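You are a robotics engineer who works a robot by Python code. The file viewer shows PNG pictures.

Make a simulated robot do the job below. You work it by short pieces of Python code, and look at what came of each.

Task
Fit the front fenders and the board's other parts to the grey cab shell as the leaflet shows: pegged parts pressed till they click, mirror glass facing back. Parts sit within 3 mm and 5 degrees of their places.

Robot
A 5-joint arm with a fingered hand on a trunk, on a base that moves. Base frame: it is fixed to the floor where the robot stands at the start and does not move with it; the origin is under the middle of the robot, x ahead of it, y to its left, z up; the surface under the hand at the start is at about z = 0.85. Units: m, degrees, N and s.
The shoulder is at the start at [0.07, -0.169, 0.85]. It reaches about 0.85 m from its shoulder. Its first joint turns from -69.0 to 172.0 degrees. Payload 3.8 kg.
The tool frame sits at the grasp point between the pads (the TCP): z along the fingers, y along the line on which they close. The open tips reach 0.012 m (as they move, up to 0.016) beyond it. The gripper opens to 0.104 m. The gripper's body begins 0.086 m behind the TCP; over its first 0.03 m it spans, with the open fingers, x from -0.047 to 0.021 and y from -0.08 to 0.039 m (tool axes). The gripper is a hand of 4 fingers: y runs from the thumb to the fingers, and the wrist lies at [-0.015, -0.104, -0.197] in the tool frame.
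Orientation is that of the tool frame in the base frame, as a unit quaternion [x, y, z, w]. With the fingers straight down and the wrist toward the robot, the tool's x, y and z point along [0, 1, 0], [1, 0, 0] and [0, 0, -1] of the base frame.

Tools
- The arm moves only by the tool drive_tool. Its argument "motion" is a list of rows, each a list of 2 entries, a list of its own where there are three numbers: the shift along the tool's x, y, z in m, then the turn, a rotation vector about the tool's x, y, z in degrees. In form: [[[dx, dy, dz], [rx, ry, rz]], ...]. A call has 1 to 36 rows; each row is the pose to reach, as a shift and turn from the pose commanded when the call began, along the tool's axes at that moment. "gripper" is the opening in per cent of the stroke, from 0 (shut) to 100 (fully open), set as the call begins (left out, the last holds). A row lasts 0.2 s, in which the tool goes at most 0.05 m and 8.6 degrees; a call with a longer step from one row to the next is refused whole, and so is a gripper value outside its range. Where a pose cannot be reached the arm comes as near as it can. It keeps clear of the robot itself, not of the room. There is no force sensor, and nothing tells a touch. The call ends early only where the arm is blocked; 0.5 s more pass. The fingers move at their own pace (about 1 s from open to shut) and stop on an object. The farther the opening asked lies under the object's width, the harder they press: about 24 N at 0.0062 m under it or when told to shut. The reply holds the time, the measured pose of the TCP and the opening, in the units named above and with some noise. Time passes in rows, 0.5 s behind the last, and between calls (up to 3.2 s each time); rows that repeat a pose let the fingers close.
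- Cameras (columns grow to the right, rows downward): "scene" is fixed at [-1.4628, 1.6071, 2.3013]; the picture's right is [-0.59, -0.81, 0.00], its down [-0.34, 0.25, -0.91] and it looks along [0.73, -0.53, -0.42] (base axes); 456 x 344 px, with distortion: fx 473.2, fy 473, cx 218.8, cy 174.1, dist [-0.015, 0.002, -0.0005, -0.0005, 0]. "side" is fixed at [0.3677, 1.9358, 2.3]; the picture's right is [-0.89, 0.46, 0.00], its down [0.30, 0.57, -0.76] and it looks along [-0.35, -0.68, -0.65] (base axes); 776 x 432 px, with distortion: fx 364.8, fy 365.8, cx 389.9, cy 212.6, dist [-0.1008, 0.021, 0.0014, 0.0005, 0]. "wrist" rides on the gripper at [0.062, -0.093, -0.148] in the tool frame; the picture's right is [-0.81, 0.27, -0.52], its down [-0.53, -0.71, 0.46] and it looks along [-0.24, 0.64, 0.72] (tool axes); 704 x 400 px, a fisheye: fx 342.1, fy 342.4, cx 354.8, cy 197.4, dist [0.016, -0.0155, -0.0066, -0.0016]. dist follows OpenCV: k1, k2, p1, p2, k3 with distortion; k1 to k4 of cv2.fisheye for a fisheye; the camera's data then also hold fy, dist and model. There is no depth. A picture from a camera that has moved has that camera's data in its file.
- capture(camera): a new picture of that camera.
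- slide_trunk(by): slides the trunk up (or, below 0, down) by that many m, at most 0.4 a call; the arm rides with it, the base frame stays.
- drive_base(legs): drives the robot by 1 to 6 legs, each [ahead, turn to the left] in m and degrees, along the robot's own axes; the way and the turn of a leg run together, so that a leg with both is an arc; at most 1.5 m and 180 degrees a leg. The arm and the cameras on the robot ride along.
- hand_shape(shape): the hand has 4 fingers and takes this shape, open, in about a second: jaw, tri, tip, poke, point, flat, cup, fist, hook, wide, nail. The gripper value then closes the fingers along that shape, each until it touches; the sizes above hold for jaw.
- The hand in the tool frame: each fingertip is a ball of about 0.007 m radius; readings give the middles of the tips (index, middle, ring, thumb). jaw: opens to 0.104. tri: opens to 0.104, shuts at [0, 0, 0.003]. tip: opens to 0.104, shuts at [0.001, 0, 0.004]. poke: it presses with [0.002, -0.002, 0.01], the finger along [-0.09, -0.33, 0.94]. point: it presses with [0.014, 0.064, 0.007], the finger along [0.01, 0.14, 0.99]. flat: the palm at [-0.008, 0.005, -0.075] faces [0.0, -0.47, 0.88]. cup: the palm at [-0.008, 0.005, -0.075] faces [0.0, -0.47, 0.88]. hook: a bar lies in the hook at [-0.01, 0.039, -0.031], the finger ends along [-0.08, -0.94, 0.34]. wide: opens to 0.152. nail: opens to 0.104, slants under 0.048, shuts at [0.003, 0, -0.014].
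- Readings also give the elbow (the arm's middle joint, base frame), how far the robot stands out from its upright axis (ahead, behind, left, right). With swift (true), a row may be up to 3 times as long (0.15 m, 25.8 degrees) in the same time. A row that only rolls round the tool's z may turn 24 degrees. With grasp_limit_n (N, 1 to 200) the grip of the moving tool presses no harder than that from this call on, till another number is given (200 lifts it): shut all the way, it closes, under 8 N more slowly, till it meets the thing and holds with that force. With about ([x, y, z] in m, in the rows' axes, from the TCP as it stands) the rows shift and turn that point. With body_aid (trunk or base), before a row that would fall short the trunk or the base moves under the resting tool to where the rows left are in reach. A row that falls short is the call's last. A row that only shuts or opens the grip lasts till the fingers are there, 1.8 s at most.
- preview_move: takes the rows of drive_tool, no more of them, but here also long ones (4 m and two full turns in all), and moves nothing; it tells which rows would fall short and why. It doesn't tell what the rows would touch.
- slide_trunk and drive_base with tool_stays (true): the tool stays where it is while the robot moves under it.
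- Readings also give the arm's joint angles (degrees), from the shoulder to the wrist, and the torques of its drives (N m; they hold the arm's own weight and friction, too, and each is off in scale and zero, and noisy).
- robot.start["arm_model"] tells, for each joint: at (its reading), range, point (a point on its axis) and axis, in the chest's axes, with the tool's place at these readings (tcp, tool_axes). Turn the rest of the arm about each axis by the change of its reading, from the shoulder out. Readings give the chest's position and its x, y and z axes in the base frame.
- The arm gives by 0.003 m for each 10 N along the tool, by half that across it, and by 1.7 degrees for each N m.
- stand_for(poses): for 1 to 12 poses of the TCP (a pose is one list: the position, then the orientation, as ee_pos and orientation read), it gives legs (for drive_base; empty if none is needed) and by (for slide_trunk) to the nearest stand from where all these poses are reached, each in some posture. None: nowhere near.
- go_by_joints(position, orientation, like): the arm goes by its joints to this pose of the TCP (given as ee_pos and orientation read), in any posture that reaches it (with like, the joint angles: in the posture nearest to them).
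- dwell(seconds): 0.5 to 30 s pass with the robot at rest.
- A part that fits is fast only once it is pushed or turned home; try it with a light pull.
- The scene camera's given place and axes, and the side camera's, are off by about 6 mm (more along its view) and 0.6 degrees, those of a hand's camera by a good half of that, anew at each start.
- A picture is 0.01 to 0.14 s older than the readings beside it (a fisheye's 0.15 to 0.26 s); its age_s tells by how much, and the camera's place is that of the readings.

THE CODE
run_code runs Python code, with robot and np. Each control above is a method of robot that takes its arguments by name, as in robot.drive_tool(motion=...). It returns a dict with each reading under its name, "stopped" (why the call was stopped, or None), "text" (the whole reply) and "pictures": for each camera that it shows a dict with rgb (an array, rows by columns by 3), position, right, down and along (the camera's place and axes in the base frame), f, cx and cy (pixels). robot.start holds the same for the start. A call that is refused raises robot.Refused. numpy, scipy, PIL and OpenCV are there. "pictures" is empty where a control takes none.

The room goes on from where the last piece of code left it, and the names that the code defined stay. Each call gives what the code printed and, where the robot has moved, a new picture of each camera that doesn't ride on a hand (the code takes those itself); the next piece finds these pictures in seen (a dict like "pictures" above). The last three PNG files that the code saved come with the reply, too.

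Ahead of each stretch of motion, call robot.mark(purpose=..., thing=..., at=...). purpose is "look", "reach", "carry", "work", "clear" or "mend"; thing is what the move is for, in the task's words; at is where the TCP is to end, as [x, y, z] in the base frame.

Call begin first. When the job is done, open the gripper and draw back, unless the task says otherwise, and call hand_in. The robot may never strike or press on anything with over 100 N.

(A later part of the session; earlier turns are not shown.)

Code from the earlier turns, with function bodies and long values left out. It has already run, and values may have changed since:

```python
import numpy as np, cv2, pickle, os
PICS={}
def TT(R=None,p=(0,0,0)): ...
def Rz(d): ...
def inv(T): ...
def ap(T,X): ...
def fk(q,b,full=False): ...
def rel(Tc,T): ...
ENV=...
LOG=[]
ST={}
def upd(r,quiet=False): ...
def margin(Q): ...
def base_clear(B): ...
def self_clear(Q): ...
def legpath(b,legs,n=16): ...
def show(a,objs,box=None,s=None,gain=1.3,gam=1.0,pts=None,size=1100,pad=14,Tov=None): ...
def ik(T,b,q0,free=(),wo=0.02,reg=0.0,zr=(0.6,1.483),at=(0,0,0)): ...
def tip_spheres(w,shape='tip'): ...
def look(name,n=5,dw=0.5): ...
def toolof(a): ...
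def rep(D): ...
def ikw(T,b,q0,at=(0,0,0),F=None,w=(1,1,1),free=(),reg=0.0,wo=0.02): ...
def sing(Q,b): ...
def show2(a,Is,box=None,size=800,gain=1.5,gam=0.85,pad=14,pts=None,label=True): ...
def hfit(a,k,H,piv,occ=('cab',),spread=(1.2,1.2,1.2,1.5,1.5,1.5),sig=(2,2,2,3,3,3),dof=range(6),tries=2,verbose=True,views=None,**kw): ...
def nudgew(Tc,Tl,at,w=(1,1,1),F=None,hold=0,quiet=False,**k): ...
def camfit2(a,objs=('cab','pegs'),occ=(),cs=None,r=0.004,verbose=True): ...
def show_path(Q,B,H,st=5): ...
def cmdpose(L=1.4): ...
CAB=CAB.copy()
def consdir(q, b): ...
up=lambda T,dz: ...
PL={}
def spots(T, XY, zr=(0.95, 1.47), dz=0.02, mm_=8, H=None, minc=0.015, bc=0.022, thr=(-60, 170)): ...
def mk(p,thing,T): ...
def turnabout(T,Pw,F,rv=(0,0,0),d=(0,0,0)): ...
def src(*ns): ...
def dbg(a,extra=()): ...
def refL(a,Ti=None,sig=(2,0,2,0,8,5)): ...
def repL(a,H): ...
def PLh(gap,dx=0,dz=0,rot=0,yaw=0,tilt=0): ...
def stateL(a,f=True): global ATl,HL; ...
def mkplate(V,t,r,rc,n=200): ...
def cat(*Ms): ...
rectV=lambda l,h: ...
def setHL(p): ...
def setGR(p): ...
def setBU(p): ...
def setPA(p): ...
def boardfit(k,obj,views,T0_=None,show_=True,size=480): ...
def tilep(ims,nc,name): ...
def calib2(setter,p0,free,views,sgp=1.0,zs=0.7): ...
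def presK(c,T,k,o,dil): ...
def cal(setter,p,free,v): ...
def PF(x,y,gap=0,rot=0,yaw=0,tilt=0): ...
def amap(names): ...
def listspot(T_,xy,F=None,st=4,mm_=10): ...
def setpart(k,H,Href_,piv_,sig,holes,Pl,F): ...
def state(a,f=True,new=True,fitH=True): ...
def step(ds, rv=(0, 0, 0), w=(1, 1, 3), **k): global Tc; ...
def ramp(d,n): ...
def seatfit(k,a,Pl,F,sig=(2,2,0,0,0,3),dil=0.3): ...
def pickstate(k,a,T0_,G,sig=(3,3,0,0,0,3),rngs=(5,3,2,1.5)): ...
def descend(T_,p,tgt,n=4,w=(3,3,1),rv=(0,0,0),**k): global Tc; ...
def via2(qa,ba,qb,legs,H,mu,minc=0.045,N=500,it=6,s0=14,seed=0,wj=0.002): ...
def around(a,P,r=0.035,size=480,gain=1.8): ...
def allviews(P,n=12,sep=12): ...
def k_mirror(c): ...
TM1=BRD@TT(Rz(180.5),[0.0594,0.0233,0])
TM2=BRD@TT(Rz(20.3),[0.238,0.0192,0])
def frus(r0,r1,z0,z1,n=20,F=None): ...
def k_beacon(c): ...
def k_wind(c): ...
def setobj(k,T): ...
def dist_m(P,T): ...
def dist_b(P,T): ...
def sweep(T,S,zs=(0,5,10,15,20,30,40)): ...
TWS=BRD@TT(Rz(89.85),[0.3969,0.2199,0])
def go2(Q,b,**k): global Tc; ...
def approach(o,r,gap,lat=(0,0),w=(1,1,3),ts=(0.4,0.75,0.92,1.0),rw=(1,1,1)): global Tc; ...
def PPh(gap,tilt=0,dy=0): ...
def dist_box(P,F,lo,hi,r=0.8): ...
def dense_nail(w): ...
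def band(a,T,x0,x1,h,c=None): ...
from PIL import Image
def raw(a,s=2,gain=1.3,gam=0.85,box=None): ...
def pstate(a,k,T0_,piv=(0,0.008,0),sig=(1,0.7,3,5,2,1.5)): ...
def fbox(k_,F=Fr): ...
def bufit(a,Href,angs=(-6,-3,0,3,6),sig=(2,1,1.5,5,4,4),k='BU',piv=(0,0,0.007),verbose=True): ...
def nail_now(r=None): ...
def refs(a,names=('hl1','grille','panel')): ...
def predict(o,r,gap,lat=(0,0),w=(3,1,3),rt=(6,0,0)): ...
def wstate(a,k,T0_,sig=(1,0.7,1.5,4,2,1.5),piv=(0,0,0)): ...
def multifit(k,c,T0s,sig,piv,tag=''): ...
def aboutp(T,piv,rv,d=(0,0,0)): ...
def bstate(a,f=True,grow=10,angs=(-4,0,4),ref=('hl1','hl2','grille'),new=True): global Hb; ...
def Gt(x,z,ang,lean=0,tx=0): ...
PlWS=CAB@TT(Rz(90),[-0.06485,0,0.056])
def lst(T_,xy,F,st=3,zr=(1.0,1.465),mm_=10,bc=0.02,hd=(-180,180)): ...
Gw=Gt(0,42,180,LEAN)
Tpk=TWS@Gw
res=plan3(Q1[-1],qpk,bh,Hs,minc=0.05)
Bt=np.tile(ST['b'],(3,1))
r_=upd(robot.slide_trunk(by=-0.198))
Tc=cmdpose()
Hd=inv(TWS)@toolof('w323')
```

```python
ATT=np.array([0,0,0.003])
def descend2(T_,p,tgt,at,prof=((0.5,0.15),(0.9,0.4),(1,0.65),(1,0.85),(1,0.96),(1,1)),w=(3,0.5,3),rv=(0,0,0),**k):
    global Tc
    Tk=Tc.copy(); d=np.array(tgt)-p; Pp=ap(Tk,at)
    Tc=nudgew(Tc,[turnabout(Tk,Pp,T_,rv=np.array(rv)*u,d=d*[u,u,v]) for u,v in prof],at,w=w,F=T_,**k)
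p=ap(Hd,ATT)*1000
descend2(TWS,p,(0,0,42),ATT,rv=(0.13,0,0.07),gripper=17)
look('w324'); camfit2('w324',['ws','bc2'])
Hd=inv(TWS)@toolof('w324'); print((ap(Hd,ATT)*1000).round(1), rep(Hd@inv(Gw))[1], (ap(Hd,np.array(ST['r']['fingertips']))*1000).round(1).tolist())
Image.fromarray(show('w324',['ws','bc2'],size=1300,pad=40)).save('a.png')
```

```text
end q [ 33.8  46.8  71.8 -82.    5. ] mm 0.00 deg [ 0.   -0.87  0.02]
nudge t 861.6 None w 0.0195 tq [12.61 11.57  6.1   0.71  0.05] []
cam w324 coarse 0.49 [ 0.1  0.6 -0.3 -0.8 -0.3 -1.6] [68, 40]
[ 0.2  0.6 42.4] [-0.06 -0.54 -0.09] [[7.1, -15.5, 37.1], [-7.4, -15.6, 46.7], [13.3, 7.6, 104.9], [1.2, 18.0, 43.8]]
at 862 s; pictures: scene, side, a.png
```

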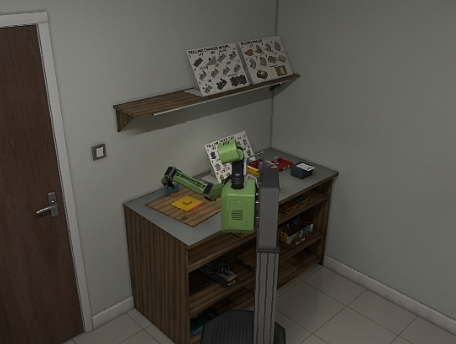

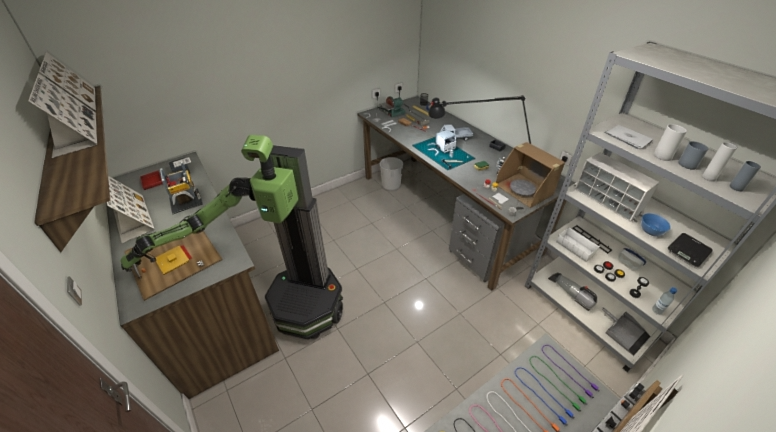

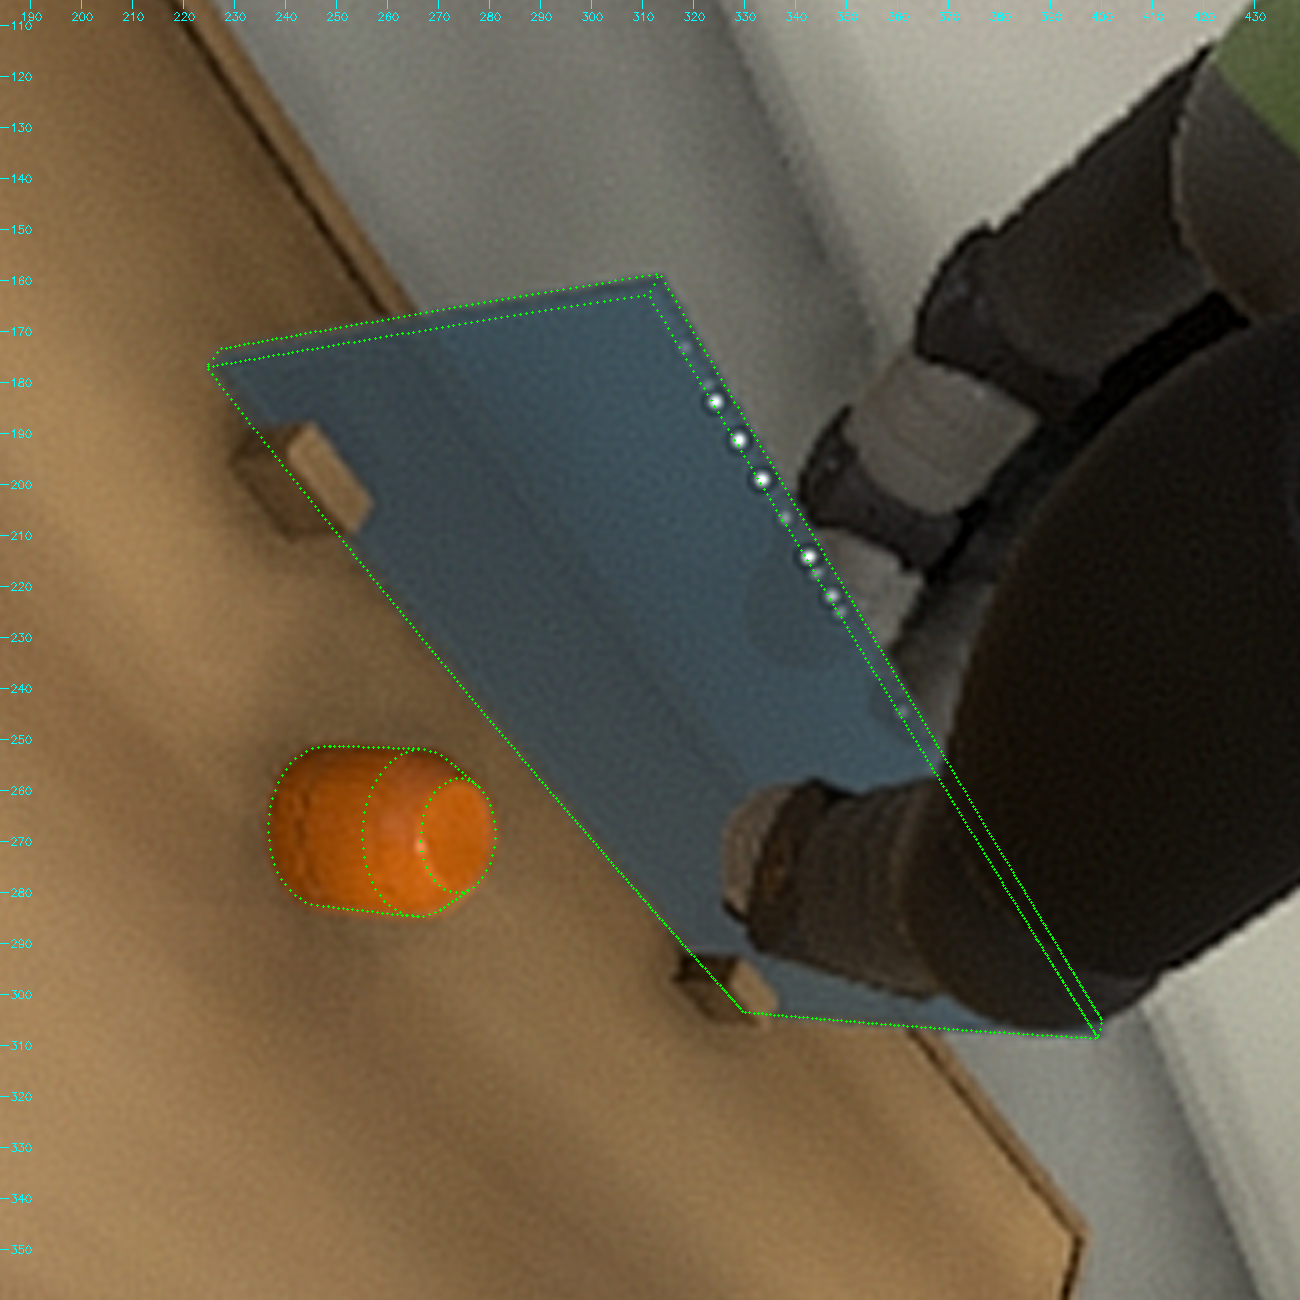

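```python
Tk=Tc.copy()
Tc=nudgew(Tc,[turnabout(Tk,ap(Tk,ATT),TWS,d=[0,-0.9,0])]*4,ATT,w=(3,0.5,3),F=TWS,gripper=0,grasp_limit_n=12)
look('w325'); print(ST['r']['fingertips'],ST['r']['gripper_width'])
Hw0=inv(toolof('w324'))@TWS
I=hfit('w325','ws',inv(toolof('w325'))@TWS,piv=(0,0,0.042),occ=(),sig=(2,1,2,3,2,3))
Hw=I['T']; print('tcp in pane',(ap(inv(Hw),ATT)*1000).round(1),rep(inv(Hw)@inv(Gw))[1])
Image.fromarray(show2('w325',[I],size=1200,pad=30)).save('a.png')
```

```text
end q [ 34.   46.7  71.5 -81.9   4.9] mm 0.00 deg [ 0.  -0.1  0. ]
nudge t 863.3 None w 0.0001 tq [11.81 11.    6.63  0.73  0.05] []
[[0.0084, 0.0043, 0.0044], [-0.0085, 0.0039, 0.0038], [-0.0245, -0.0058, -0.0614], [-0.0002, -0.0086, 0.0032]] 0.0001
  hfit w325 score 192 change at piv [ 1.16 -0.44  0.62] [-0.91  0.05  0.11]
  hfit w325 score 190 change at piv [ 1.14 -0.45  0.62] [-0.89  0.02  0.11]
tcp in pane [ 0.6 -1.7 41.6] [ 0.7  -0.76  0.03]
at 864 s; pictures: scene, side, a.png
```

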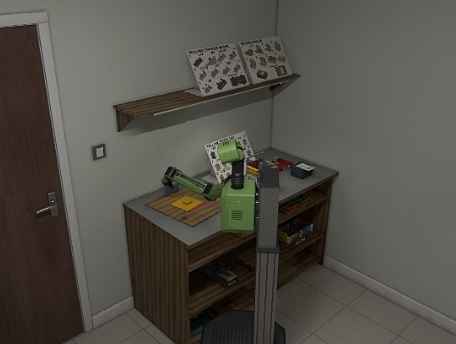

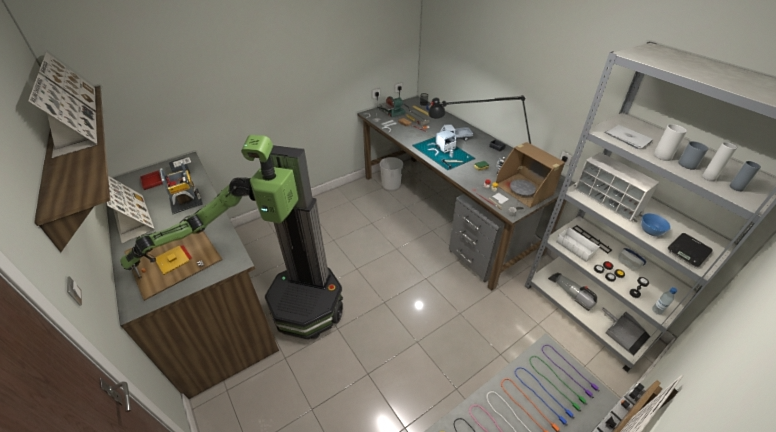

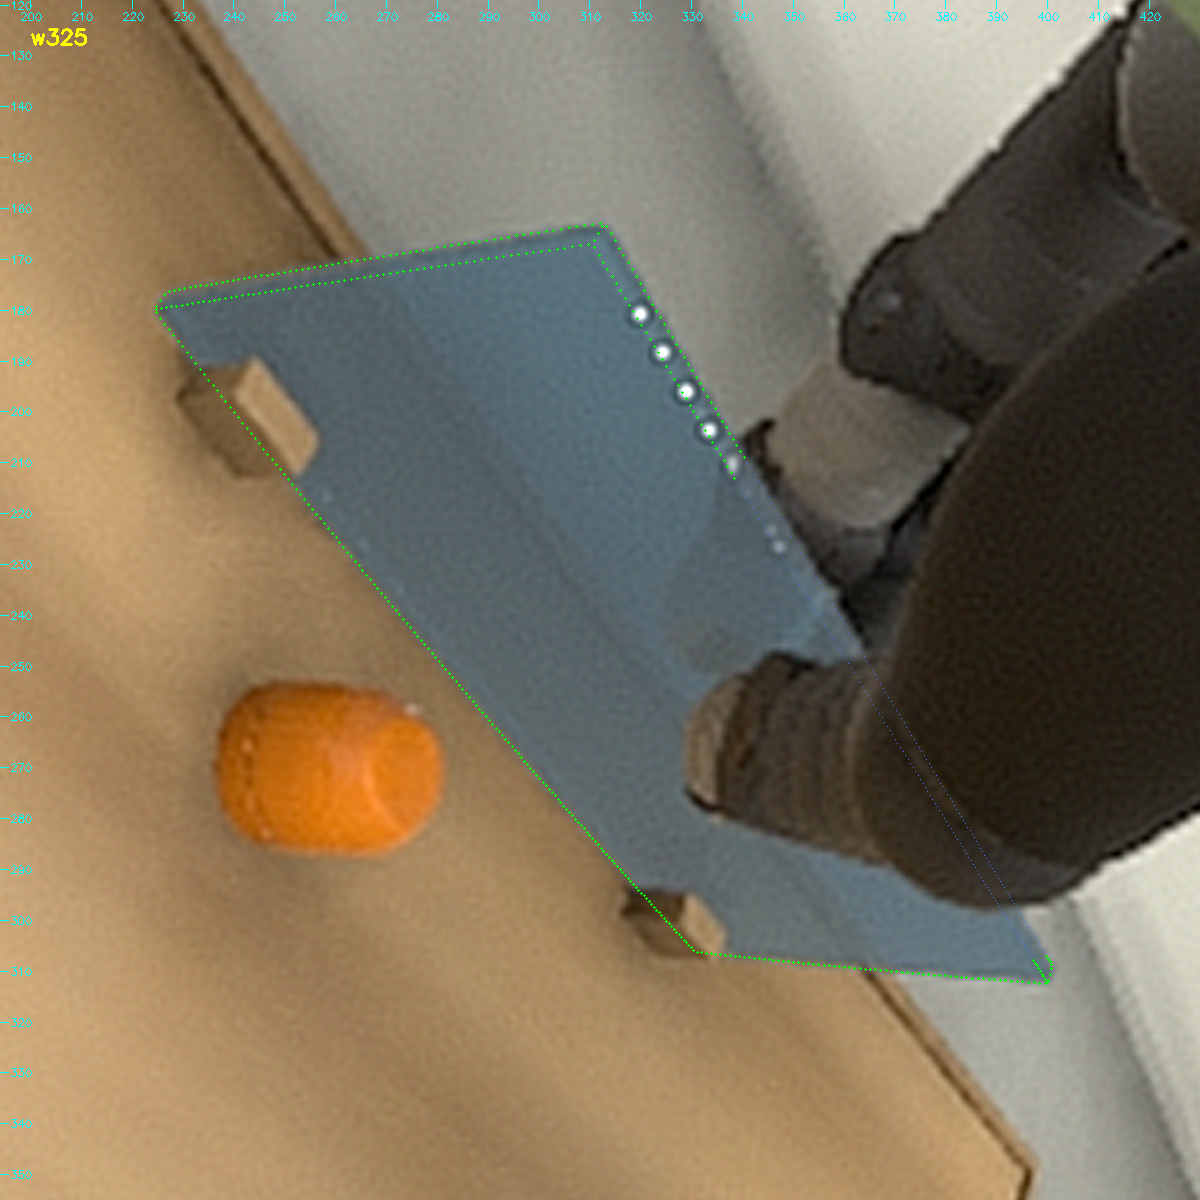

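```python
ENV.pop('wind',None)
mk('carry','windscreen',PlWS@inv(Hw))
r_=upd(robot.slide_trunk(by=round(1.38-ST['b'][3],4)))
Tc=cmdpose(); ST['bb']=ST['b'].copy()
look('w326'); print(ST['r']['fingertips'],ST['r']['gripper_width'])
I=hfit('w326','ws',Hw,piv=(0,0,0.042),occ=(),sig=(2,1,2,3,2,3),spread=(1,1,1,2.5,2.5,2.5),tries=3)
Hw=I['T']; print('tcp in pane',(ap(inv(Hw),ATT)*1000).round(1),rep(inv(Hw)@inv(Gw))[1])
Image.fromarray(show2('w326',[I],size=1200,pad=30)).save('a.png')
```

```text
t 866.8 stop None tcp [1.013, 0.2582, 1.1107] q [ 33.8  46.8  71.7 -81.8   5. ] b [ 0.1888  0.2779 50.1482  1.3794] w 0.0001 tq [12.77 11.79  6.87  0.57 -0.02]
[[0.0084, 0.0043, 0.0044], [-0.0076, 0.0037, 0.0038], [-0.0245, -0.005, -0.0652], [-0.0002, -0.0086, 0.0032]] 0.0001
  hfit w326 score 283 change at piv [-0.16  0.32 -0.27] [ 4.44  0.82 -3.33]
  hfit w326 score 283 change at piv [-0.17  0.3  -0.29] [ 4.44  0.84 -3.34]
  hfit w326 score 137 change at piv [-0.02 -0.37 -0.74] [ 3.69  1.45 -2.42]
tcp in pane [ 0.9 -2.  42.1] [-3.71 -1.56  3.39]
at 867 s; pictures: scene, side, a.png
```

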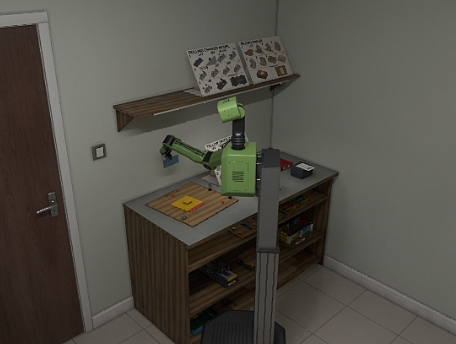

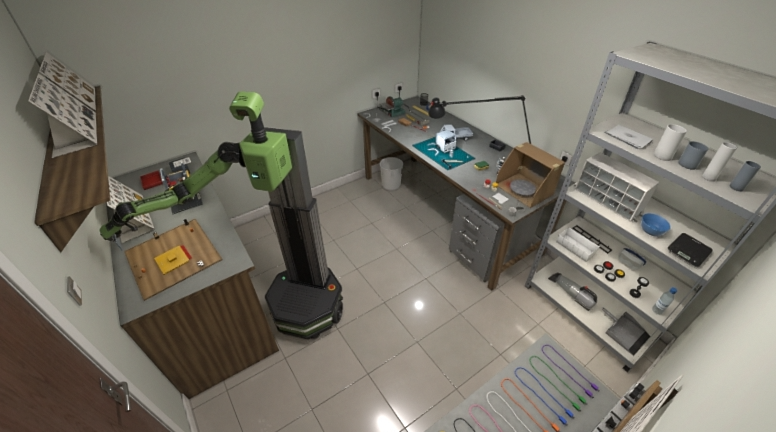

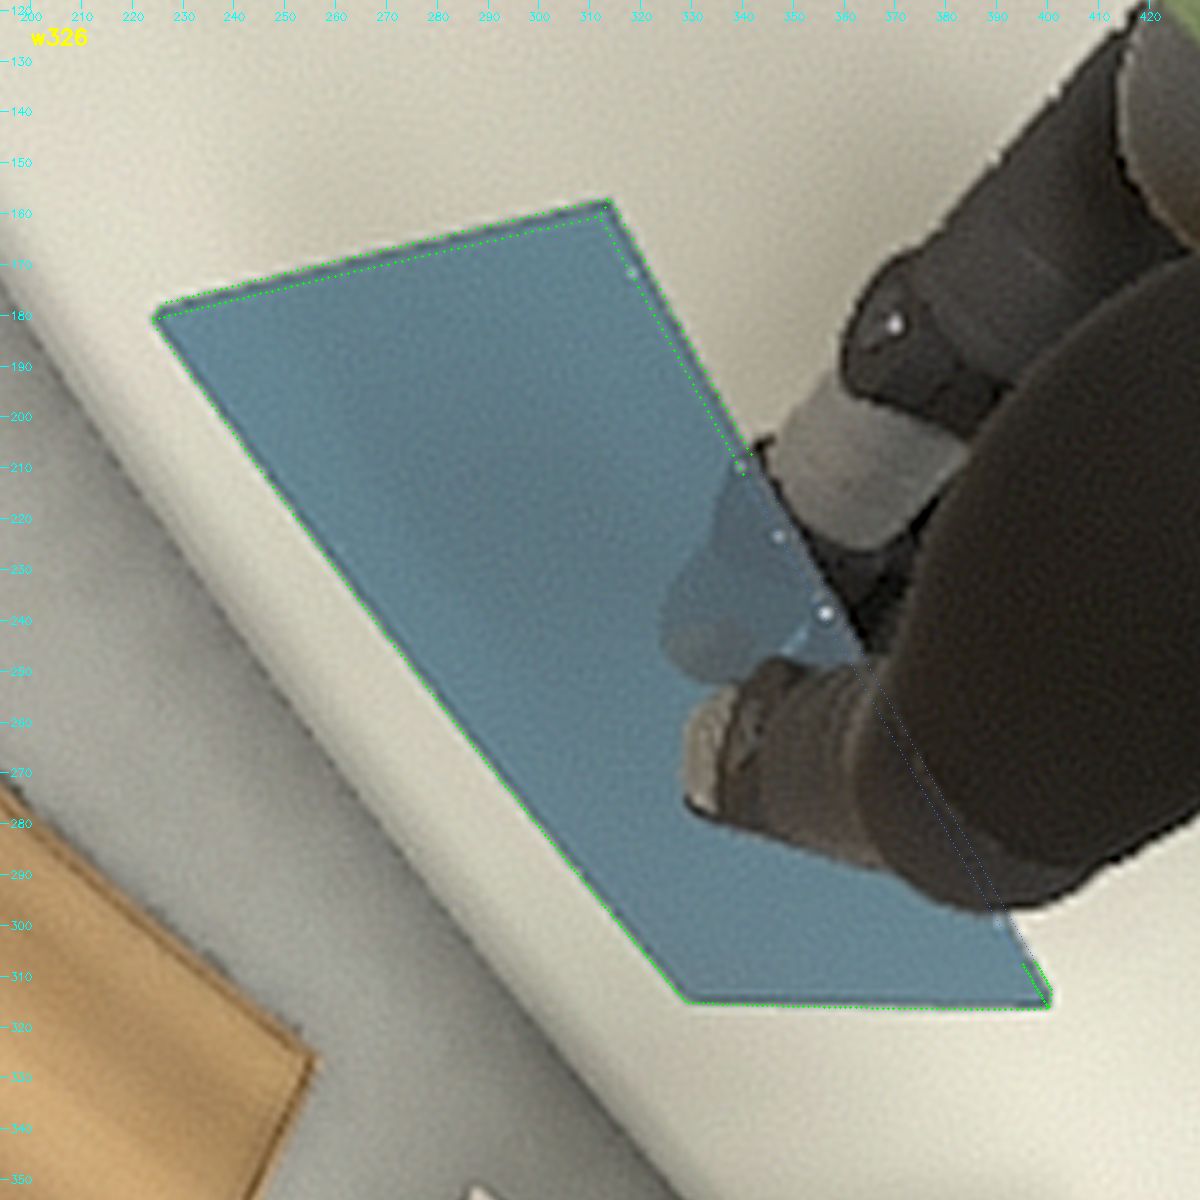

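```python
look('w327')
I=hfit('w327','ws',Hw,piv=(0,0,0.042),occ=(),sig=(2,1,2,3,2,3),tries=1)
Hw=I['T']; print('tcp in pane',(ap(inv(Hw),ATT)*1000).round(1),rep(inv(Hw)@inv(Gw))[1])
Tst=up(PlWS,60)@inv(Hw)
R2=lst(Tst,ST['b'][:2],PlWS,st=1,zr=(1.2,1.48),mm_=4,hd=(-90,-15))
```

```text
hfit w327 score 283 change at piv [-0.01 -0.02 -0.01] [ 0.02  0.02 -0.01]
tcp in pane [ 0.9 -2.  42.1] [-3.73 -1.58  3.4 ]
at 868 s; pictures: scene, side
```

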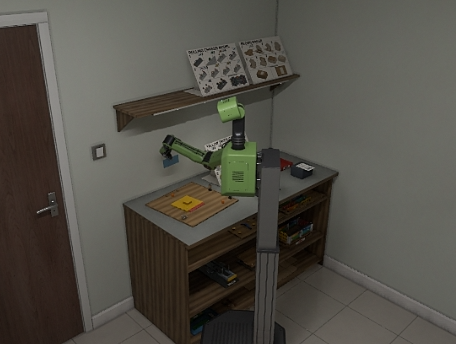

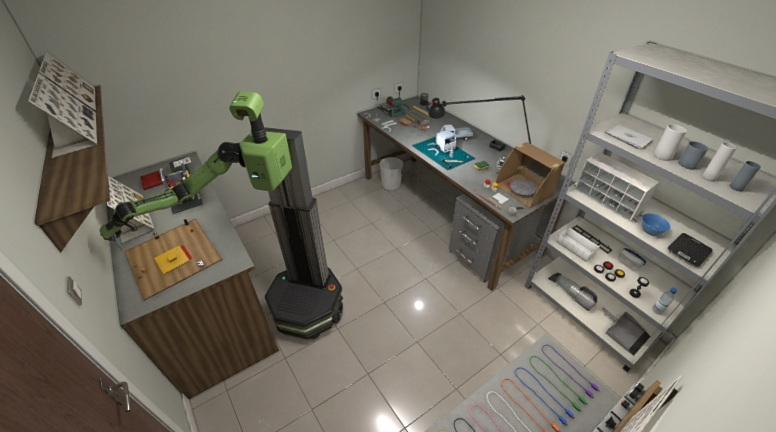

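```python
print(Tst[:3,:3].round(2))
R2=lst(Tst,ST['b'][:2],PlWS,st=2,zr=(1.1,1.48),mm_=-10,hd=(-180,180))
bb_=np.r_[ST['b'][:2],-37.5,1.34]
for z in (1.26,1.30,1.34,1.38,1.42):
    bb_[3]=z; q_,b_,e1,e2=ik(Tst,bb_,np.array([48,-3,85,-84,-52.]),free=[2]); print(q_.round(1),b_.round(3),round(e1,2),round(e2,2),(PlWS[:3,:3].T@consdir(q_,b_)[0]).round(2))
```

```text
[[-0.08  0.99  0.13]
 [ 0.83  0.13 -0.54]
 [-0.55  0.07 -0.83]]
    [-48. 105. 100. -32.  79.] [1.05 1.48] m [18.] cons [ 0.81 -0.57 -0.13] sing [0.03]
    [-51. 122. 101. -30.  92.] [-5.92  1.44] m [15.] cons [-0.86  0.19  0.47] sing [0.048]
    [-51. 138. 101. -27. 102.] [-13.12   1.4 ] m [9.] cons [-0.79 -0.04  0.62] sing [0.052]
[ 61.5 -21.2  69.1 -81.6 -57.6] [  0.189   0.278 -53.527   1.26 ] 0.0 0.0 [ 0.43  0.52 -0.74]
[ 56.4 -19.8  71.2 -78.7 -58.8] [  0.189   0.278 -52.222   1.3  ] 0.0 0.0 [ 0.47  0.49 -0.74]
[ 52.2 -19.6  70.8 -74.3 -60.2] [  0.189   0.278 -52.127   1.34 ] 0.0 0.0 [ 0.5   0.45 -0.73]
[ 48.9 -20.2  68.3 -68.9 -61.8] [  0.189   0.278 -52.916   1.38 ] 0.0 0.0 [ 0.52  0.43 -0.73]
[ 46.8 -21.5  63.2 -62.2 -63.6] [  0.189   0.278 -54.666   1.42 ] 0.0 0.0 [ 0.55  0.41 -0.73]
at 868 s; pictures: none, as the robot has not moved
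```

```python
XY=np.array([(x,y) for x in np.arange(0.06,0.26,0.02) for y in np.arange(-0.1,0.40,0.04)])
R_=spots(Tst,XY,mm_=6,zr=(1.2,1.47),bc=0.022,thr=(-100,170))
for y in np.arange(0.02,0.40,0.04):
    s=''
    for x in np.arange(0.08,0.24,0.04):
        a_=R_[(abs(R_[:,5]-x)<1e-3)&(abs(R_[:,6]-y)<1e-3)]
        for fam in (a_[a_[:,4]<0],a_[a_[:,4]>=0]):
            if len(fam): m_=margin(fam[:,:5]); j=np.argmax(m_); s+=f' | x{x:.2f} hd{fam[j,7]:.0f} z{fam[j,8]:.2f} m{m_[j]:.0f} q5 {fam[j,4]:.0f}'
    print(f'y{y:.2f}',s)
```

```text
y0.02  | x0.08 hd11 z1.43 m26 q5 -3 | x0.08 hd14 z1.47 m31 q5 4 | x0.12 hd10 z1.43 m21 q5 -2 | x0.12 hd13 z1.47 m23 q5 8 | x0.16 hd7 z1.41 m12 q5 -4 | x0.16 hd13 z1.47 m15 q5 13 | x0.20 hd14 z1.47 m8 q5 25
y0.06  | x0.08 hd7 z1.47 m36 q5 -7 | x0.12 hd5 z1.47 m29 q5 -5 | x0.16 hd3 z1.47 m21 q5 -4 | x0.20 hd2 z1.47 m15 q5 -1
y0.10  | x0.08 hd-1 z1.47 m41 q5 -17 | x0.12 hd-3 z1.47 m36 q5 -18 | x0.16 hd-6 z1.47 m29 q5 -20 | x0.20 hd-9 z1.47 m23 q5 -22
y0.14  | x0.08 hd-9 z1.47 m38 q5 -27 | x0.12 hd-12 z1.47 m36 q5 -30 | x0.16 hd-16 z1.47 m33 q5 -33 | x0.20 hd-20 z1.47 m29 q5 -37
y0.18  | x0.08 hd-17 z1.47 m31 q5 -36 | x0.12 hd-21 z1.47 m28 q5 -40 | x0.16 hd-26 z1.47 m24 q5 -44 | x0.20 hd-30 z1.35 m20 q5 -48 | x0.20 hd-1 z1.47 m11 q5 97
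y0.22  | x0.08 hd-26 z1.47 m24 q5 -44 | x0.12 hd-30 z1.31 m21 q5 -47 | x0.16 hd-34 z1.29 m17 q5 -49 | x0.16 hd0 z1.47 m10 q5 98 | x0.20 hd-38 z1.29 m14 q5 -53 | x0.20 hd-1 z1.47 m15 q5 87
y0.26  | x0.08 hd74 z1.25 m24 q5 -87 | x0.12 hd74 z1.29 m21 q5 -94 | x0.12 hd4 z1.47 m9 q5 97 | x0.16 hd73 z1.35 m19 q5 -103 | x0.16 hd2 z1.47 m14 q5 90
y0.30  | x0.08 hd68 z1.25 m28 q5 -89 | x0.08 hd11 z1.47 m9 q5 94 | x0.12 hd69 z1.29 m24 q5 -95 | x0.12 hd6 z1.47 m13 q5 89 | x0.16 hd68 z1.33 m22 q5 -103 | x0.16 hd2 z1.47 m16 q5 84
y0.34  | x0.08 hd61 z1.25 m32 q5 -90 | x0.08 hd14 z1.47 m12 q5 87 | x0.12 hd63 z1.29 m28 q5 -96 | x0.12 hd8 z1.47 m15 q5 84 | x0.16 hd63 z1.33 m25 q5 -103 | x0.16 hd3 z1.47 m17 q5 80
y0.38  | x0.08 hd51 z1.21 m31 q5 -87 | x0.08 hd18 z1.47 m15 q5 82 | x0.12 hd56 z1.27 m32 q5 -95 | x0.12 hd11 z1.47 m16 q5 80 | x0.16 hd57 z1.31 m29 q5 -102 | x0.16 hd6 z1.47 m18 q5 77
at 868 s; pictures: none, as the robot has not moved
```

```python
a_=R_[(abs(R_[:,5]-0.16)<1e-3)&(abs(R_[:,6]-0.30)<1e-3)&(R_[:,7]>50)]; print(a_[:,:9].round(2))
bb_=np.r_[ST['b'][:2],70,1.34]
for z in (1.28,1.32,1.36,1.40,1.44):
    bb_[3]=z; q_,b_,e1,e2=ik(Tst,bb_,a_[len(a_)//2,:5],free=[2]); print(q_.round(1),b_.round(3),round(e1,2),round(e2,2),(PlWS[:3,:3].T@consdir(q_,b_)[0]).round(2),margin(q_[None]).round(0),sing(q_[None],b_).round(3),base_clear(b_[None]).round(3),self_clear(q_[None]).round(3))
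```

```text
[[ 158.75  127.24   66.86  -78.28 -116.72    0.16    0.3    65.54    1.47]
 [ 156.52  127.08   68.26  -80.45 -114.47    0.16    0.3    66.31    1.45]
 [ 154.3   126.86   69.5   -82.58 -112.3     0.16    0.3    66.94    1.43]
 [ 152.08  126.59   70.6   -84.66 -110.2     0.16    0.3    67.43    1.41]
 [ 149.87  126.25   71.57  -86.69 -108.18    0.16    0.3    67.78    1.39]
 [ 147.67  125.83   72.42  -88.69 -106.23    0.16    0.3    67.98    1.37]
 [ 145.48  125.31   73.14  -90.65 -104.33    0.16    0.3    68.03    1.35]
 [ 143.3   124.68   73.75  -92.57 -102.5     0.16    0.3    67.94    1.33]
 [ 141.14  123.94   74.26  -94.46 -100.72    0.16    0.3    67.7     1.31]
 [ 138.99  123.06   74.66  -96.3   -98.98    0.16    0.3    67.3     1.29]
 [ 136.86  122.03   74.97  -98.12  -97.28    0.16    0.3    66.73    1.27]
 [ 134.75  120.84   75.19  -99.89  -95.62    0.16    0.3    65.98    1.25]
 [ 132.66  119.46   75.32 -101.63  -93.98    0.16    0.3    65.05    1.23]
 [ 130.6   117.87   75.38 -103.33  -92.35    0.16    0.3    63.93    1.21]]
[ 140.7  124.1   83.7 -103.8 -100.1] [ 0.189  0.278 68.233  1.28 ] 0.0 0.0 [-0.67 -0.34  0.66] [11.] [0.056] [0.002] [0.146]
[ 145.4  125.7   83.1 -100.  -103.8] [ 0.189  0.278 68.932  1.32 ] 0.0 0.0 [ 0.73  0.27 -0.63] [15.] [0.055] [0.001] [0.144]
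[ 150.   126.8   82.   -96.2 -107.7] [ 0.189  0.278 69.017  1.36 ] 0.0 0.0 [ 0.78  0.18 -0.6 ] [19.] [0.054] [0.] [0.144]
[ 154.8  127.4   80.5  -92.2 -111.8] [ 0.189  0.278 68.522  1.4  ] 0.0 0.0 [ 0.82  0.1  -0.56] [15.] [0.053] [0.001] [0.145]
[ 159.5  127.8   78.5  -88.1 -116.2] [ 0.189  0.278 67.464  1.44 ] 0.0 0.0 [ 0.85  0.02 -0.51] [10.] [0.052] [0.003] [0.146]
at 868 s; pictures: none, as the robot has not moved
```

```python
bpl=np.r_[ST['b'][:2],-51.0,1.32]
qpl,_,e1,e2=ikw(Tst,bpl,np.array([54,-19.6,71,-76,-59.]),F=PlWS,w=(1,3,3),at=ap(Hw,[0,0,0])); print(qpl.round(1),e1,e2.round(2),self_clear(qpl[None]), base_clear(legpath(ST['b'],[[0,-101]])).min())
qa=ik(Tc,ST['bb'],ST['q'])[0]
Q=np.linspace(qa,qpl,19); Ts=[fk(q,ST['bb']) for q in Q]
pv=robot.preview_move(motion=[rel(Ts[0],T) for T in Ts[1:]]); print(pv['text'][:1500])
print(self_clear(Q).round(3))
```

```text
[ 54.  -18.5  72.2 -77.4 -59.1] 0.0003516833167450178 [ 0.38  0.05 -0.07] [0.0013] 0.004550349614206584
every row is in reach
fingertips at the last pose, as now bent (base frame): [[0.634, 0.857, 1.188], [0.647, 0.861, 1.196], [0.629, 0.841, 1.263], [0.644, 0.846, 1.192]]
[0.143 0.136 0.127 0.119 0.11  0.102 0.093 0.084 0.075 0.066 0.058 0.049 0.041 0.033 0.025 0.018 0.012 0.006 0.001]
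at 868 s; pictures: scene, side
```

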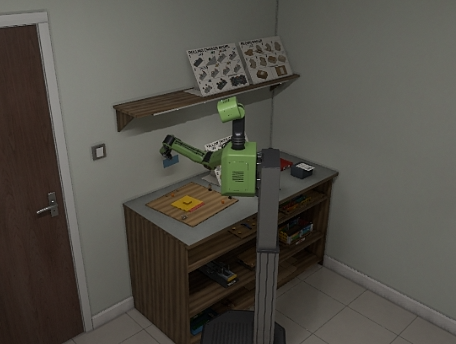

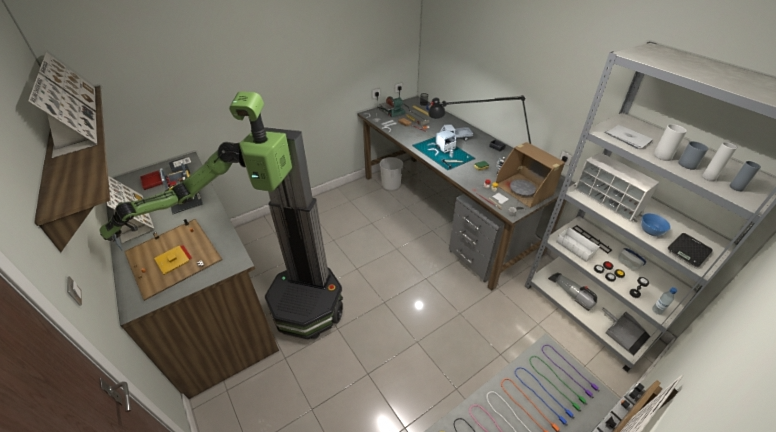

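```python
for d,t1 in ((0.06,0),(0.10,0),(0.14,0),(0.12,-20),(0.10,10)):
    be=legpath(ST['b'],[[-d,t1]])[-1]; print(d,t1,be.round(3))
    for z in (1.30,1.36,1.42):
        bb_=np.r_[be[:2],-28,z]; q_,b_,e1,e2=ik(Tst,bb_,np.array([48,5,85,-84,-45.]),free=[2]); print('   ',q_.round(1),b_[2:].round(3),round(e1,2),round(e2,2),(PlWS[:3,:3].T@consdir(q_,b_)[0]).round(2),margin(q_[None]).round(0),sing(q_[None],b_).round(3),base_clear(legpath(ST['b'],[[-d,t1],[0,b_[2]-be[2]]])).min().round(3))
```

```text
0.06 0 [ 0.15   0.232 50.148  1.379]
    [ 51.3  -6.8  86.2 -86.5 -50.3] [-35.437   1.3  ] 0.0 0.0 [-0.43 -0.52  0.74] [16.] [0.07] 0.031
    [ 44.9  -7.   85.  -78.9 -51.3] [-35.654   1.36 ] 0.0 0.0 [-0.45 -0.5   0.74] [16.] [0.07] 0.031
    [ 39.9  -7.7  81.  -70.  -52.4] [-36.366   1.42 ] 0.0 0.0 [-0.47 -0.49  0.74] [15.] [0.07] 0.031
0.1 0 [ 0.125  0.201 50.148  1.379]
    [ 49.1   0.1  91.7 -89.5 -44.8] [-26.567   1.3  ] 0.0 0.0 [-0.39 -0.55  0.74] [23.] [0.072] 0.031
    [ 42.4   0.1  90.7 -81.8 -44.8] [-26.562   1.36 ] 0.0 0.0 [-0.39 -0.55  0.74] [23.] [0.072] 0.031
    [ 36.8   0.1  87.5 -73.  -44.8] [-26.551   1.42 ] 0.0 0.0 [-0.38 -0.55  0.74] [23.] [0.072] 0.031
0.14 0 [ 0.099  0.171 50.148  1.379]
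    [ 47.4   6.3  95.3 -91.7 -39.4] [-18.583   1.3  ] 0.0 0.0 [-0.35 -0.59  0.74] [23.] [0.072] 0.031
    [ 40.4   6.6  94.5 -83.9 -38.4] [-18.351   1.36 ] 0.0 0.0 [-0.33 -0.6   0.74] [30.] [0.072] 0.031
    [ 34.2   7.3  91.8 -75.2 -37.2] [-17.731   1.42 ] 0.0 0.0 [-0.3  -0.61  0.74] [30.] [0.071] 0.031
0.12 -20 [ 0.097  0.201 30.148  1.379]
    [ 51.2   2.2  86.9 -86.7 -43.2] [-23.922   1.3  ] 0.0 0.0 [-0.37 -0.55  0.74] [25.] [0.071] 0.031
    [ 44.7   2.2  85.9 -79.2 -42.9] [-23.858   1.36 ] 0.0 0.0 [-0.37 -0.56  0.74] [25.] [0.071] 0.031
    [ 39.2   2.4  82.8 -70.7 -42.5] [-23.659   1.42 ] 0.0 0.0 [-0.36 -0.56  0.74] [25.] [0.072] 0.031
0.1 10 [ 0.132  0.196 60.148  1.379]
    [ 48.    0.4  94.4 -91.1 -44.6] [-26.249   1.3  ] 0.0 0.0 [-0.38 -0.55  0.74] [23.] [0.072] 0.031
    [ 41.1   0.4  93.4 -83.2 -44.5] [-26.234   1.36 ] 0.0 0.0 [-0.38 -0.55  0.74] [23.] [0.072] 0.031
    [ 35.4   0.4  90.3 -74.3 -44.5] [-26.196   1.42 ] 0.0 0.0 [-0.38 -0.55  0.74] [23.] [0.072] 0.031
at 868 s; pictures: none, as the robot has not moved
```

```python
PlM={'L':CAB@TT(Rz(-90),[-0.0629,0.09105,0.0642]),'R':CAB@TT(Rz(-90),[-0.0629,-0.09105,0.0642])}
print(PlM['L'][:3,1].round(2),'glass dir;', TM1[:3,1].round(2),TM2[:3,1].round(2),TM1[:3,3].round(3),TM2[:3,3].round(3))
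XY=np.array([(x,y) for x in np.arange(0.04,0.30,0.03) for y in np.arange(-0.45,0.45,0.05)])
def fam(T_,zr=(1.0,1.45),mm_=12):
    R_=spots(T_,XY,mm_=mm_,zr=zr,bc=0.022,thr=(-100,170))
    if not len(R_): return '-'
    return 'y %.2f..%.2f n%d'%(R_[:,6].min(),R_[:,6].max(),len(set(map(tuple,R_[:,5:7].round(3)))))
for ang in (0,180):
    for lean in (-55,-40,-25,-10,0,15,30,45):
        G_=Gt(0,33,ang,lean); print(ang,lean,'z at cab',(CAB[:3,:3].T@(PlM['L']@G_)[:3,2]).round(1),'y',(CAB[:3,:3].T@(PlM['L']@G_)[:3,1]).round(0),'| m1',fam(TM1@G_),'| m2',fam(TM2@G_),'| L',fam(PlM['L']@G_),'| R',fam(PlM['R']@G_))
```

```text
[1.   0.08 0.  ] glass dir; [ 0.26 -0.97  0.  ] [-0.57  0.82  0.  ] [ 0.735 -0.021  0.857] [0.909 0.02  0.857]
0 -55 z at cab [-0.  -0.8 -0.6] y [1. 0. 0.] | m1 - | m2 - | L y -0.00..0.40 n41 | R y -0.20..0.40 n66
0 -40 z at cab [-0.  -0.6 -0.8] y [1. 0. 0.] | m1 y 0.15..0.40 n20 | m2 y -0.45..0.25 n36 | L y -0.10..0.40 n50 | R y -0.30..0.40 n72
0 -25 z at cab [-0.  -0.4 -0.9] y [1. 0. 0.] | m1 y -0.10..0.40 n45 | m2 y -0.45..0.25 n48 | L y -0.20..0.40 n59 | R y -0.40..0.35 n77
0 -10 z at cab [-0.  -0.2 -1. ] y [1. 0. 0.] | m1 y -0.35..0.40 n68 | m2 y -0.40..0.15 n28 | L y -0.45..0.40 n66 | R y -0.45..0.30 n74
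0 0 z at cab [ 0.  0. -1.] y [1. 0. 0.] | m1 y -0.45..0.40 n89 | m2 y -0.25..0.05 n12 | L y -0.45..0.40 n79 | R y -0.45..0.30 n73
0 15 z at cab [ 0.   0.3 -1. ] y [1. 0. 0.] | m1 y -0.45..0.40 n109 | m2 - | L y -0.45..0.40 n89 | R y -0.45..0.25 n81
0 30 z at cab [ 0.   0.5 -0.9] y [1. 0. 0.] | m1 y -0.45..0.40 n80 | m2 - | L y -0.45..0.35 n97 | R y -0.45..0.20 n86
0 45 z at cab [ 0.   0.7 -0.7] y [1. 0. 0.] | m1 y -0.20..0.40 n53 | m2 - | L y -0.45..0.30 n104 | R y -0.45..0.15 n89
180 -55 z at cab [ 0.   0.8 -0.6] y [-1. -0.  0.] | m1 - | m2 - | L y -0.45..-0.00 n70 | R y -0.45..-0.15 n43
180 -40 z at cab [ 0.   0.6 -0.8] y [-1. -0.  0.] | m1 - | m2 y 0.05..0.30 n8 | L y -0.45..-0.05 n65 | R y -0.45..-0.25 n35
180 -25 z at cab [ 0.   0.4 -0.9] y [-1. -0.  0.] | m1 - | m2 y -0.10..0.40 n28 | L y -0.45..-0.25 n37 | R y -0.45..-0.40 n6
180 -10 z at cab [ 0.   0.2 -1. ] y [-1. -0.  0.] | m1 y -0.45..0.40 n114 | m2 y -0.30..0.40 n63 | L y -0.45..-0.45 n2 | R -
180 0 z at cab [ 0.  0. -1.] y [-1. -0.  0.] | m1 y -0.45..0.35 n105 | m2 y -0.40..0.40 n81 | L - | R -
180 15 z at cab [-0.  -0.3 -1. ] y [-1. -0.  0.] | m1 y -0.45..0.25 n83 | m2 y -0.45..0.40 n102 | L - | R -
180 30 z at cab [-0.  -0.5 -0.9] y [-1. -0.  0.] | m1 y -0.45..0.15 n48 | m2 y -0.45..0.40 n110 | L - | R y 0.25..0.25 n1
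180 45 z at cab [-0.  -0.7 -0.7] y [-1. -0.  0.] | m1 y -0.20..0.05 n13 | m2 y -0.45..0.40 n89 | L - | R y 0.30..0.30 n1
at 868 s; pictures: none, as the robot has not moved
```

```python
def brief(T_,xy,zr=(1.0,1.45),mm_=8,bc=0.022):
    R_=spots(T_,np.array([xy]),mm_=mm_,zr=zr,bc=bc,thr=(-100,170))
    if not len(R_): return '-'
    s=''; key=np.round(R_[:,7]/25)*1000+np.sign(R_[:,4])*100; m_=margin(R_[:,:5]); used=np.zeros(len(R_),bool)
    for j in np.argsort(-m_):
        if used[j]: continue
        g=(abs(R_[:,7]-R_[j,7])<25)&(np.abs(R_[:,:5]-R_[j,:5]).max(1)<60); used|=g
        s+=f'[hd{R_[j,7]:.0f} z{R_[j,8]:.2f}({R_[g,8].min():.2f}-{R_[g,8].max():.2f}) m{m_[j]:.0f} q{R_[j,:5].round().astype(int).tolist()}] '
    return s
for d in (0.08,0.12,0.16):
    xy=legpath(ST['b'],[[-d,0]])[-1][:2]; print('d',d,xy.round(3))
    for lean in (-15,-30):
        G_=Gt(0,33,0,lean); print('  lean',lean)
        for n_,T_ in (('m1',TM1),('m2',TM2),('L',PlM['L']),('R',PlM['R'])): print('     ',n_,brief(T_@G_,xy))
```

```text
d 0.08 [0.137 0.217]
  lean -15
      m1 [hd38 z1.45(1.37-1.45) m24 q[12, 35, 57, -91, 93]] 
      m2 -
      L [hd-32 z1.25(1.21-1.25) m11 q[52, -12, 89, -102, -35]] [hd87 z1.33(1.31-1.35) m9 q[144, 138, 84, -105, -82]] 
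      R [hd62 z1.29(1.13-1.45) m24 q[130, 122, 48, -91, -83]] [hd-7 z1.33(1.31-1.45) m11 q[-55, 133, 72, 12, 116]] 
  lean -30
      m1 [hd43 z1.43(1.39-1.45) m19 q[20, 39, 39, -96, 82]] 
      m2 -
      L [hd-9 z1.45(1.25-1.45) m39 q[17, 16, 101, -75, -22]] 
      R [hd68 z1.21(1.05-1.45) m23 q[127, 124, 62, -91, -87]] 
d 0.12 [0.112 0.186]
  lean -15
      m1 [hd42 z1.45(1.37-1.45) m25 q[16, 36, 49, -90, 93]] 
      m2 -
      L [hd-25 z1.31(1.23-1.33) m17 q[44, -6, 92, -97, -31]] [hd92 z1.29(1.29-1.29) m8 q[139, 139, 85, -107, -75]] 
      R [hd67 z1.29(1.13-1.45) m23 q[130, 124, 49, -90, -80]] [hd-6 z1.33(1.33-1.35) m9 q[-57, 138, 73, 9, 120]] 
  lean -30
      m1 [hd47 z1.41(1.37-1.43) m18 q[24, 40, 35, -97, 81]] 
      m2 -
      L [hd-1 z1.45(1.27-1.45) m39 q[14, 22, 103, -76, -13]] 
      R [hd72 z1.19(1.05-1.45) m22 q[124, 125, 63, -92, -82]] [hd-35 z1.33(1.15-1.45) m19 q[57, -4, 55, -66, -47]] 
d 0.16 [0.086 0.155]
  lean -15
      m1 [hd46 z1.45(1.37-1.45) m27 q[21, 37, 39, -86, 94]] 
      m2 -
      L [hd-18 z1.35(1.25-1.45) m21 q[39, -2, 92, -92, -26]] 
      R [hd71 z1.27(1.13-1.45) m23 q[128, 124, 52, -91, -76]] 
  lean -30
      m1 [hd51 z1.39(1.37-1.39) m16 q[29, 43, 28, -96, 81]] 
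      m2 -
      L [hd6 z1.45(1.27-1.45) m37 q[13, 27, 103, -78, -6]] 
      R [hd-26 z1.15(1.01-1.45) m26 q[72, 3, 63, -89, -43]] [hd76 z1.17(1.05-1.45) m21 q[120, 126, 63, -93, -78]]
at 868 s; pictures: none, as the robot has not moved
```

```python
be=legpath(ST['b'],[[-0.10,0]])[-1]
qpl,bpl,e1,e2=ik(Tst,np.r_[be[:2],-26.5,1.34],np.array([44,0,91,-84,-45.]),free=[2]); print(qpl.round(1),bpl.round(3))
legs=[[-0.10,0],[0,round(bpl[2]-ST['b'][2],2)]]
pane=np.array([[x,0,z,0] for x in np.linspace(-64,64,9) for z in (0,27,54.5)])/1000; pane[:,:3]=ap(Hw,pane[:,:3])
Hs=np.r_[tip_spheres(0.003,'tri'),pane]
qa=ik(Tc,ST['bb'],ST['q'])[0]; Q=np.linspace(qa,qpl,21)
show_path(Q,np.tile(ST['bb'],(len(Q),1)),Hs,st=5)
Bl=legpath(ST['b'],legs); show_path(np.tile(qpl,(len(Bl),1)),Bl,Hs,st=4); print(legs)
```

```text
[ 44.5   0.1  91.3 -84.5 -44.8] [  0.125   0.201 -26.564   1.34 ]
[[ 34.     47.     72.    -82.      5.      1.012   0.259   1.11    0.085]
 [ 37.     35.     76.    -83.     -8.      0.972   0.382   1.091   0.103]
 [ 39.     23.     81.    -83.    -20.      0.919   0.5     1.096   0.141]
 [ 42.     12.     86.    -84.    -32.      0.853   0.606   1.125   0.141]
 [ 45.      0.     91.    -84.    -45.      0.778   0.695   1.175   0.158]]
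len 0.52 {} self 0.030 margin 23
[[ 45.      0.     91.    -84.    -45.      0.778   0.695   1.175   0.158]
 [ 45.      0.     91.    -84.    -45.      0.761   0.675   1.175   0.17 ]
 [ 45.      0.     91.    -84.    -45.      0.744   0.654   1.175   0.185]
 [ 45.      0.     91.    -84.    -45.      0.727   0.634   1.175   0.2  ]
 [ 45.      0.     91.    -84.    -45.      0.749   0.564   1.175   0.194]
 [ 45.      0.     91.    -84.    -45.      0.836   0.324   1.175   0.165]
 [ 45.      0.     91.    -84.    -45.      0.834   0.067   1.175   0.189]
 [ 45.      0.     91.    -84.    -45.      0.742  -0.172   1.175   0.049]]
len 1.07 {'c_rear': 0.0459, 'c_rpL': 0.0422, 'c_fpL': 0.0394, 'c_fpR': 0.0394} self 0.030 margin 23
[[-0.1, 0], [0, np.float64(-76.71)]]
at 868 s; pictures: none, as the robot has not moved
```

```python
go2(Q,ST['bb'])
r_=upd(robot.drive_base(legs=[[-0.10,0],[0,float(legs[1][1])]])); print([l for l in r_['text'].split('\n') if 'short' in l or 'bump' in l])
Tc=cmdpose(); ST['bb']=ST['b'].copy()
look('w328')
Image.fromarray(raw('w328')).save('a.png')
```

```text
rows 14 t 871.0 None q [ 44.7   0.3  91.1 -84.8 -44.7] w 0.0001 tq [17.59  0.11  6.84  1.02  0.13] err [-0.96 -1.14 -0.16] []
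t 875.6 stop None tcp [0.6656, -0.2778, 1.1751] q [ 44.6   0.2  91.3 -84.5 -44.6] b [  0.1245   0.2025 -26.7111   1.3783] w 0.0001 tq [17.5   0.82  7.06  1.05  0.04]
[]
at 876 s; pictures: scene, side, a.png
```

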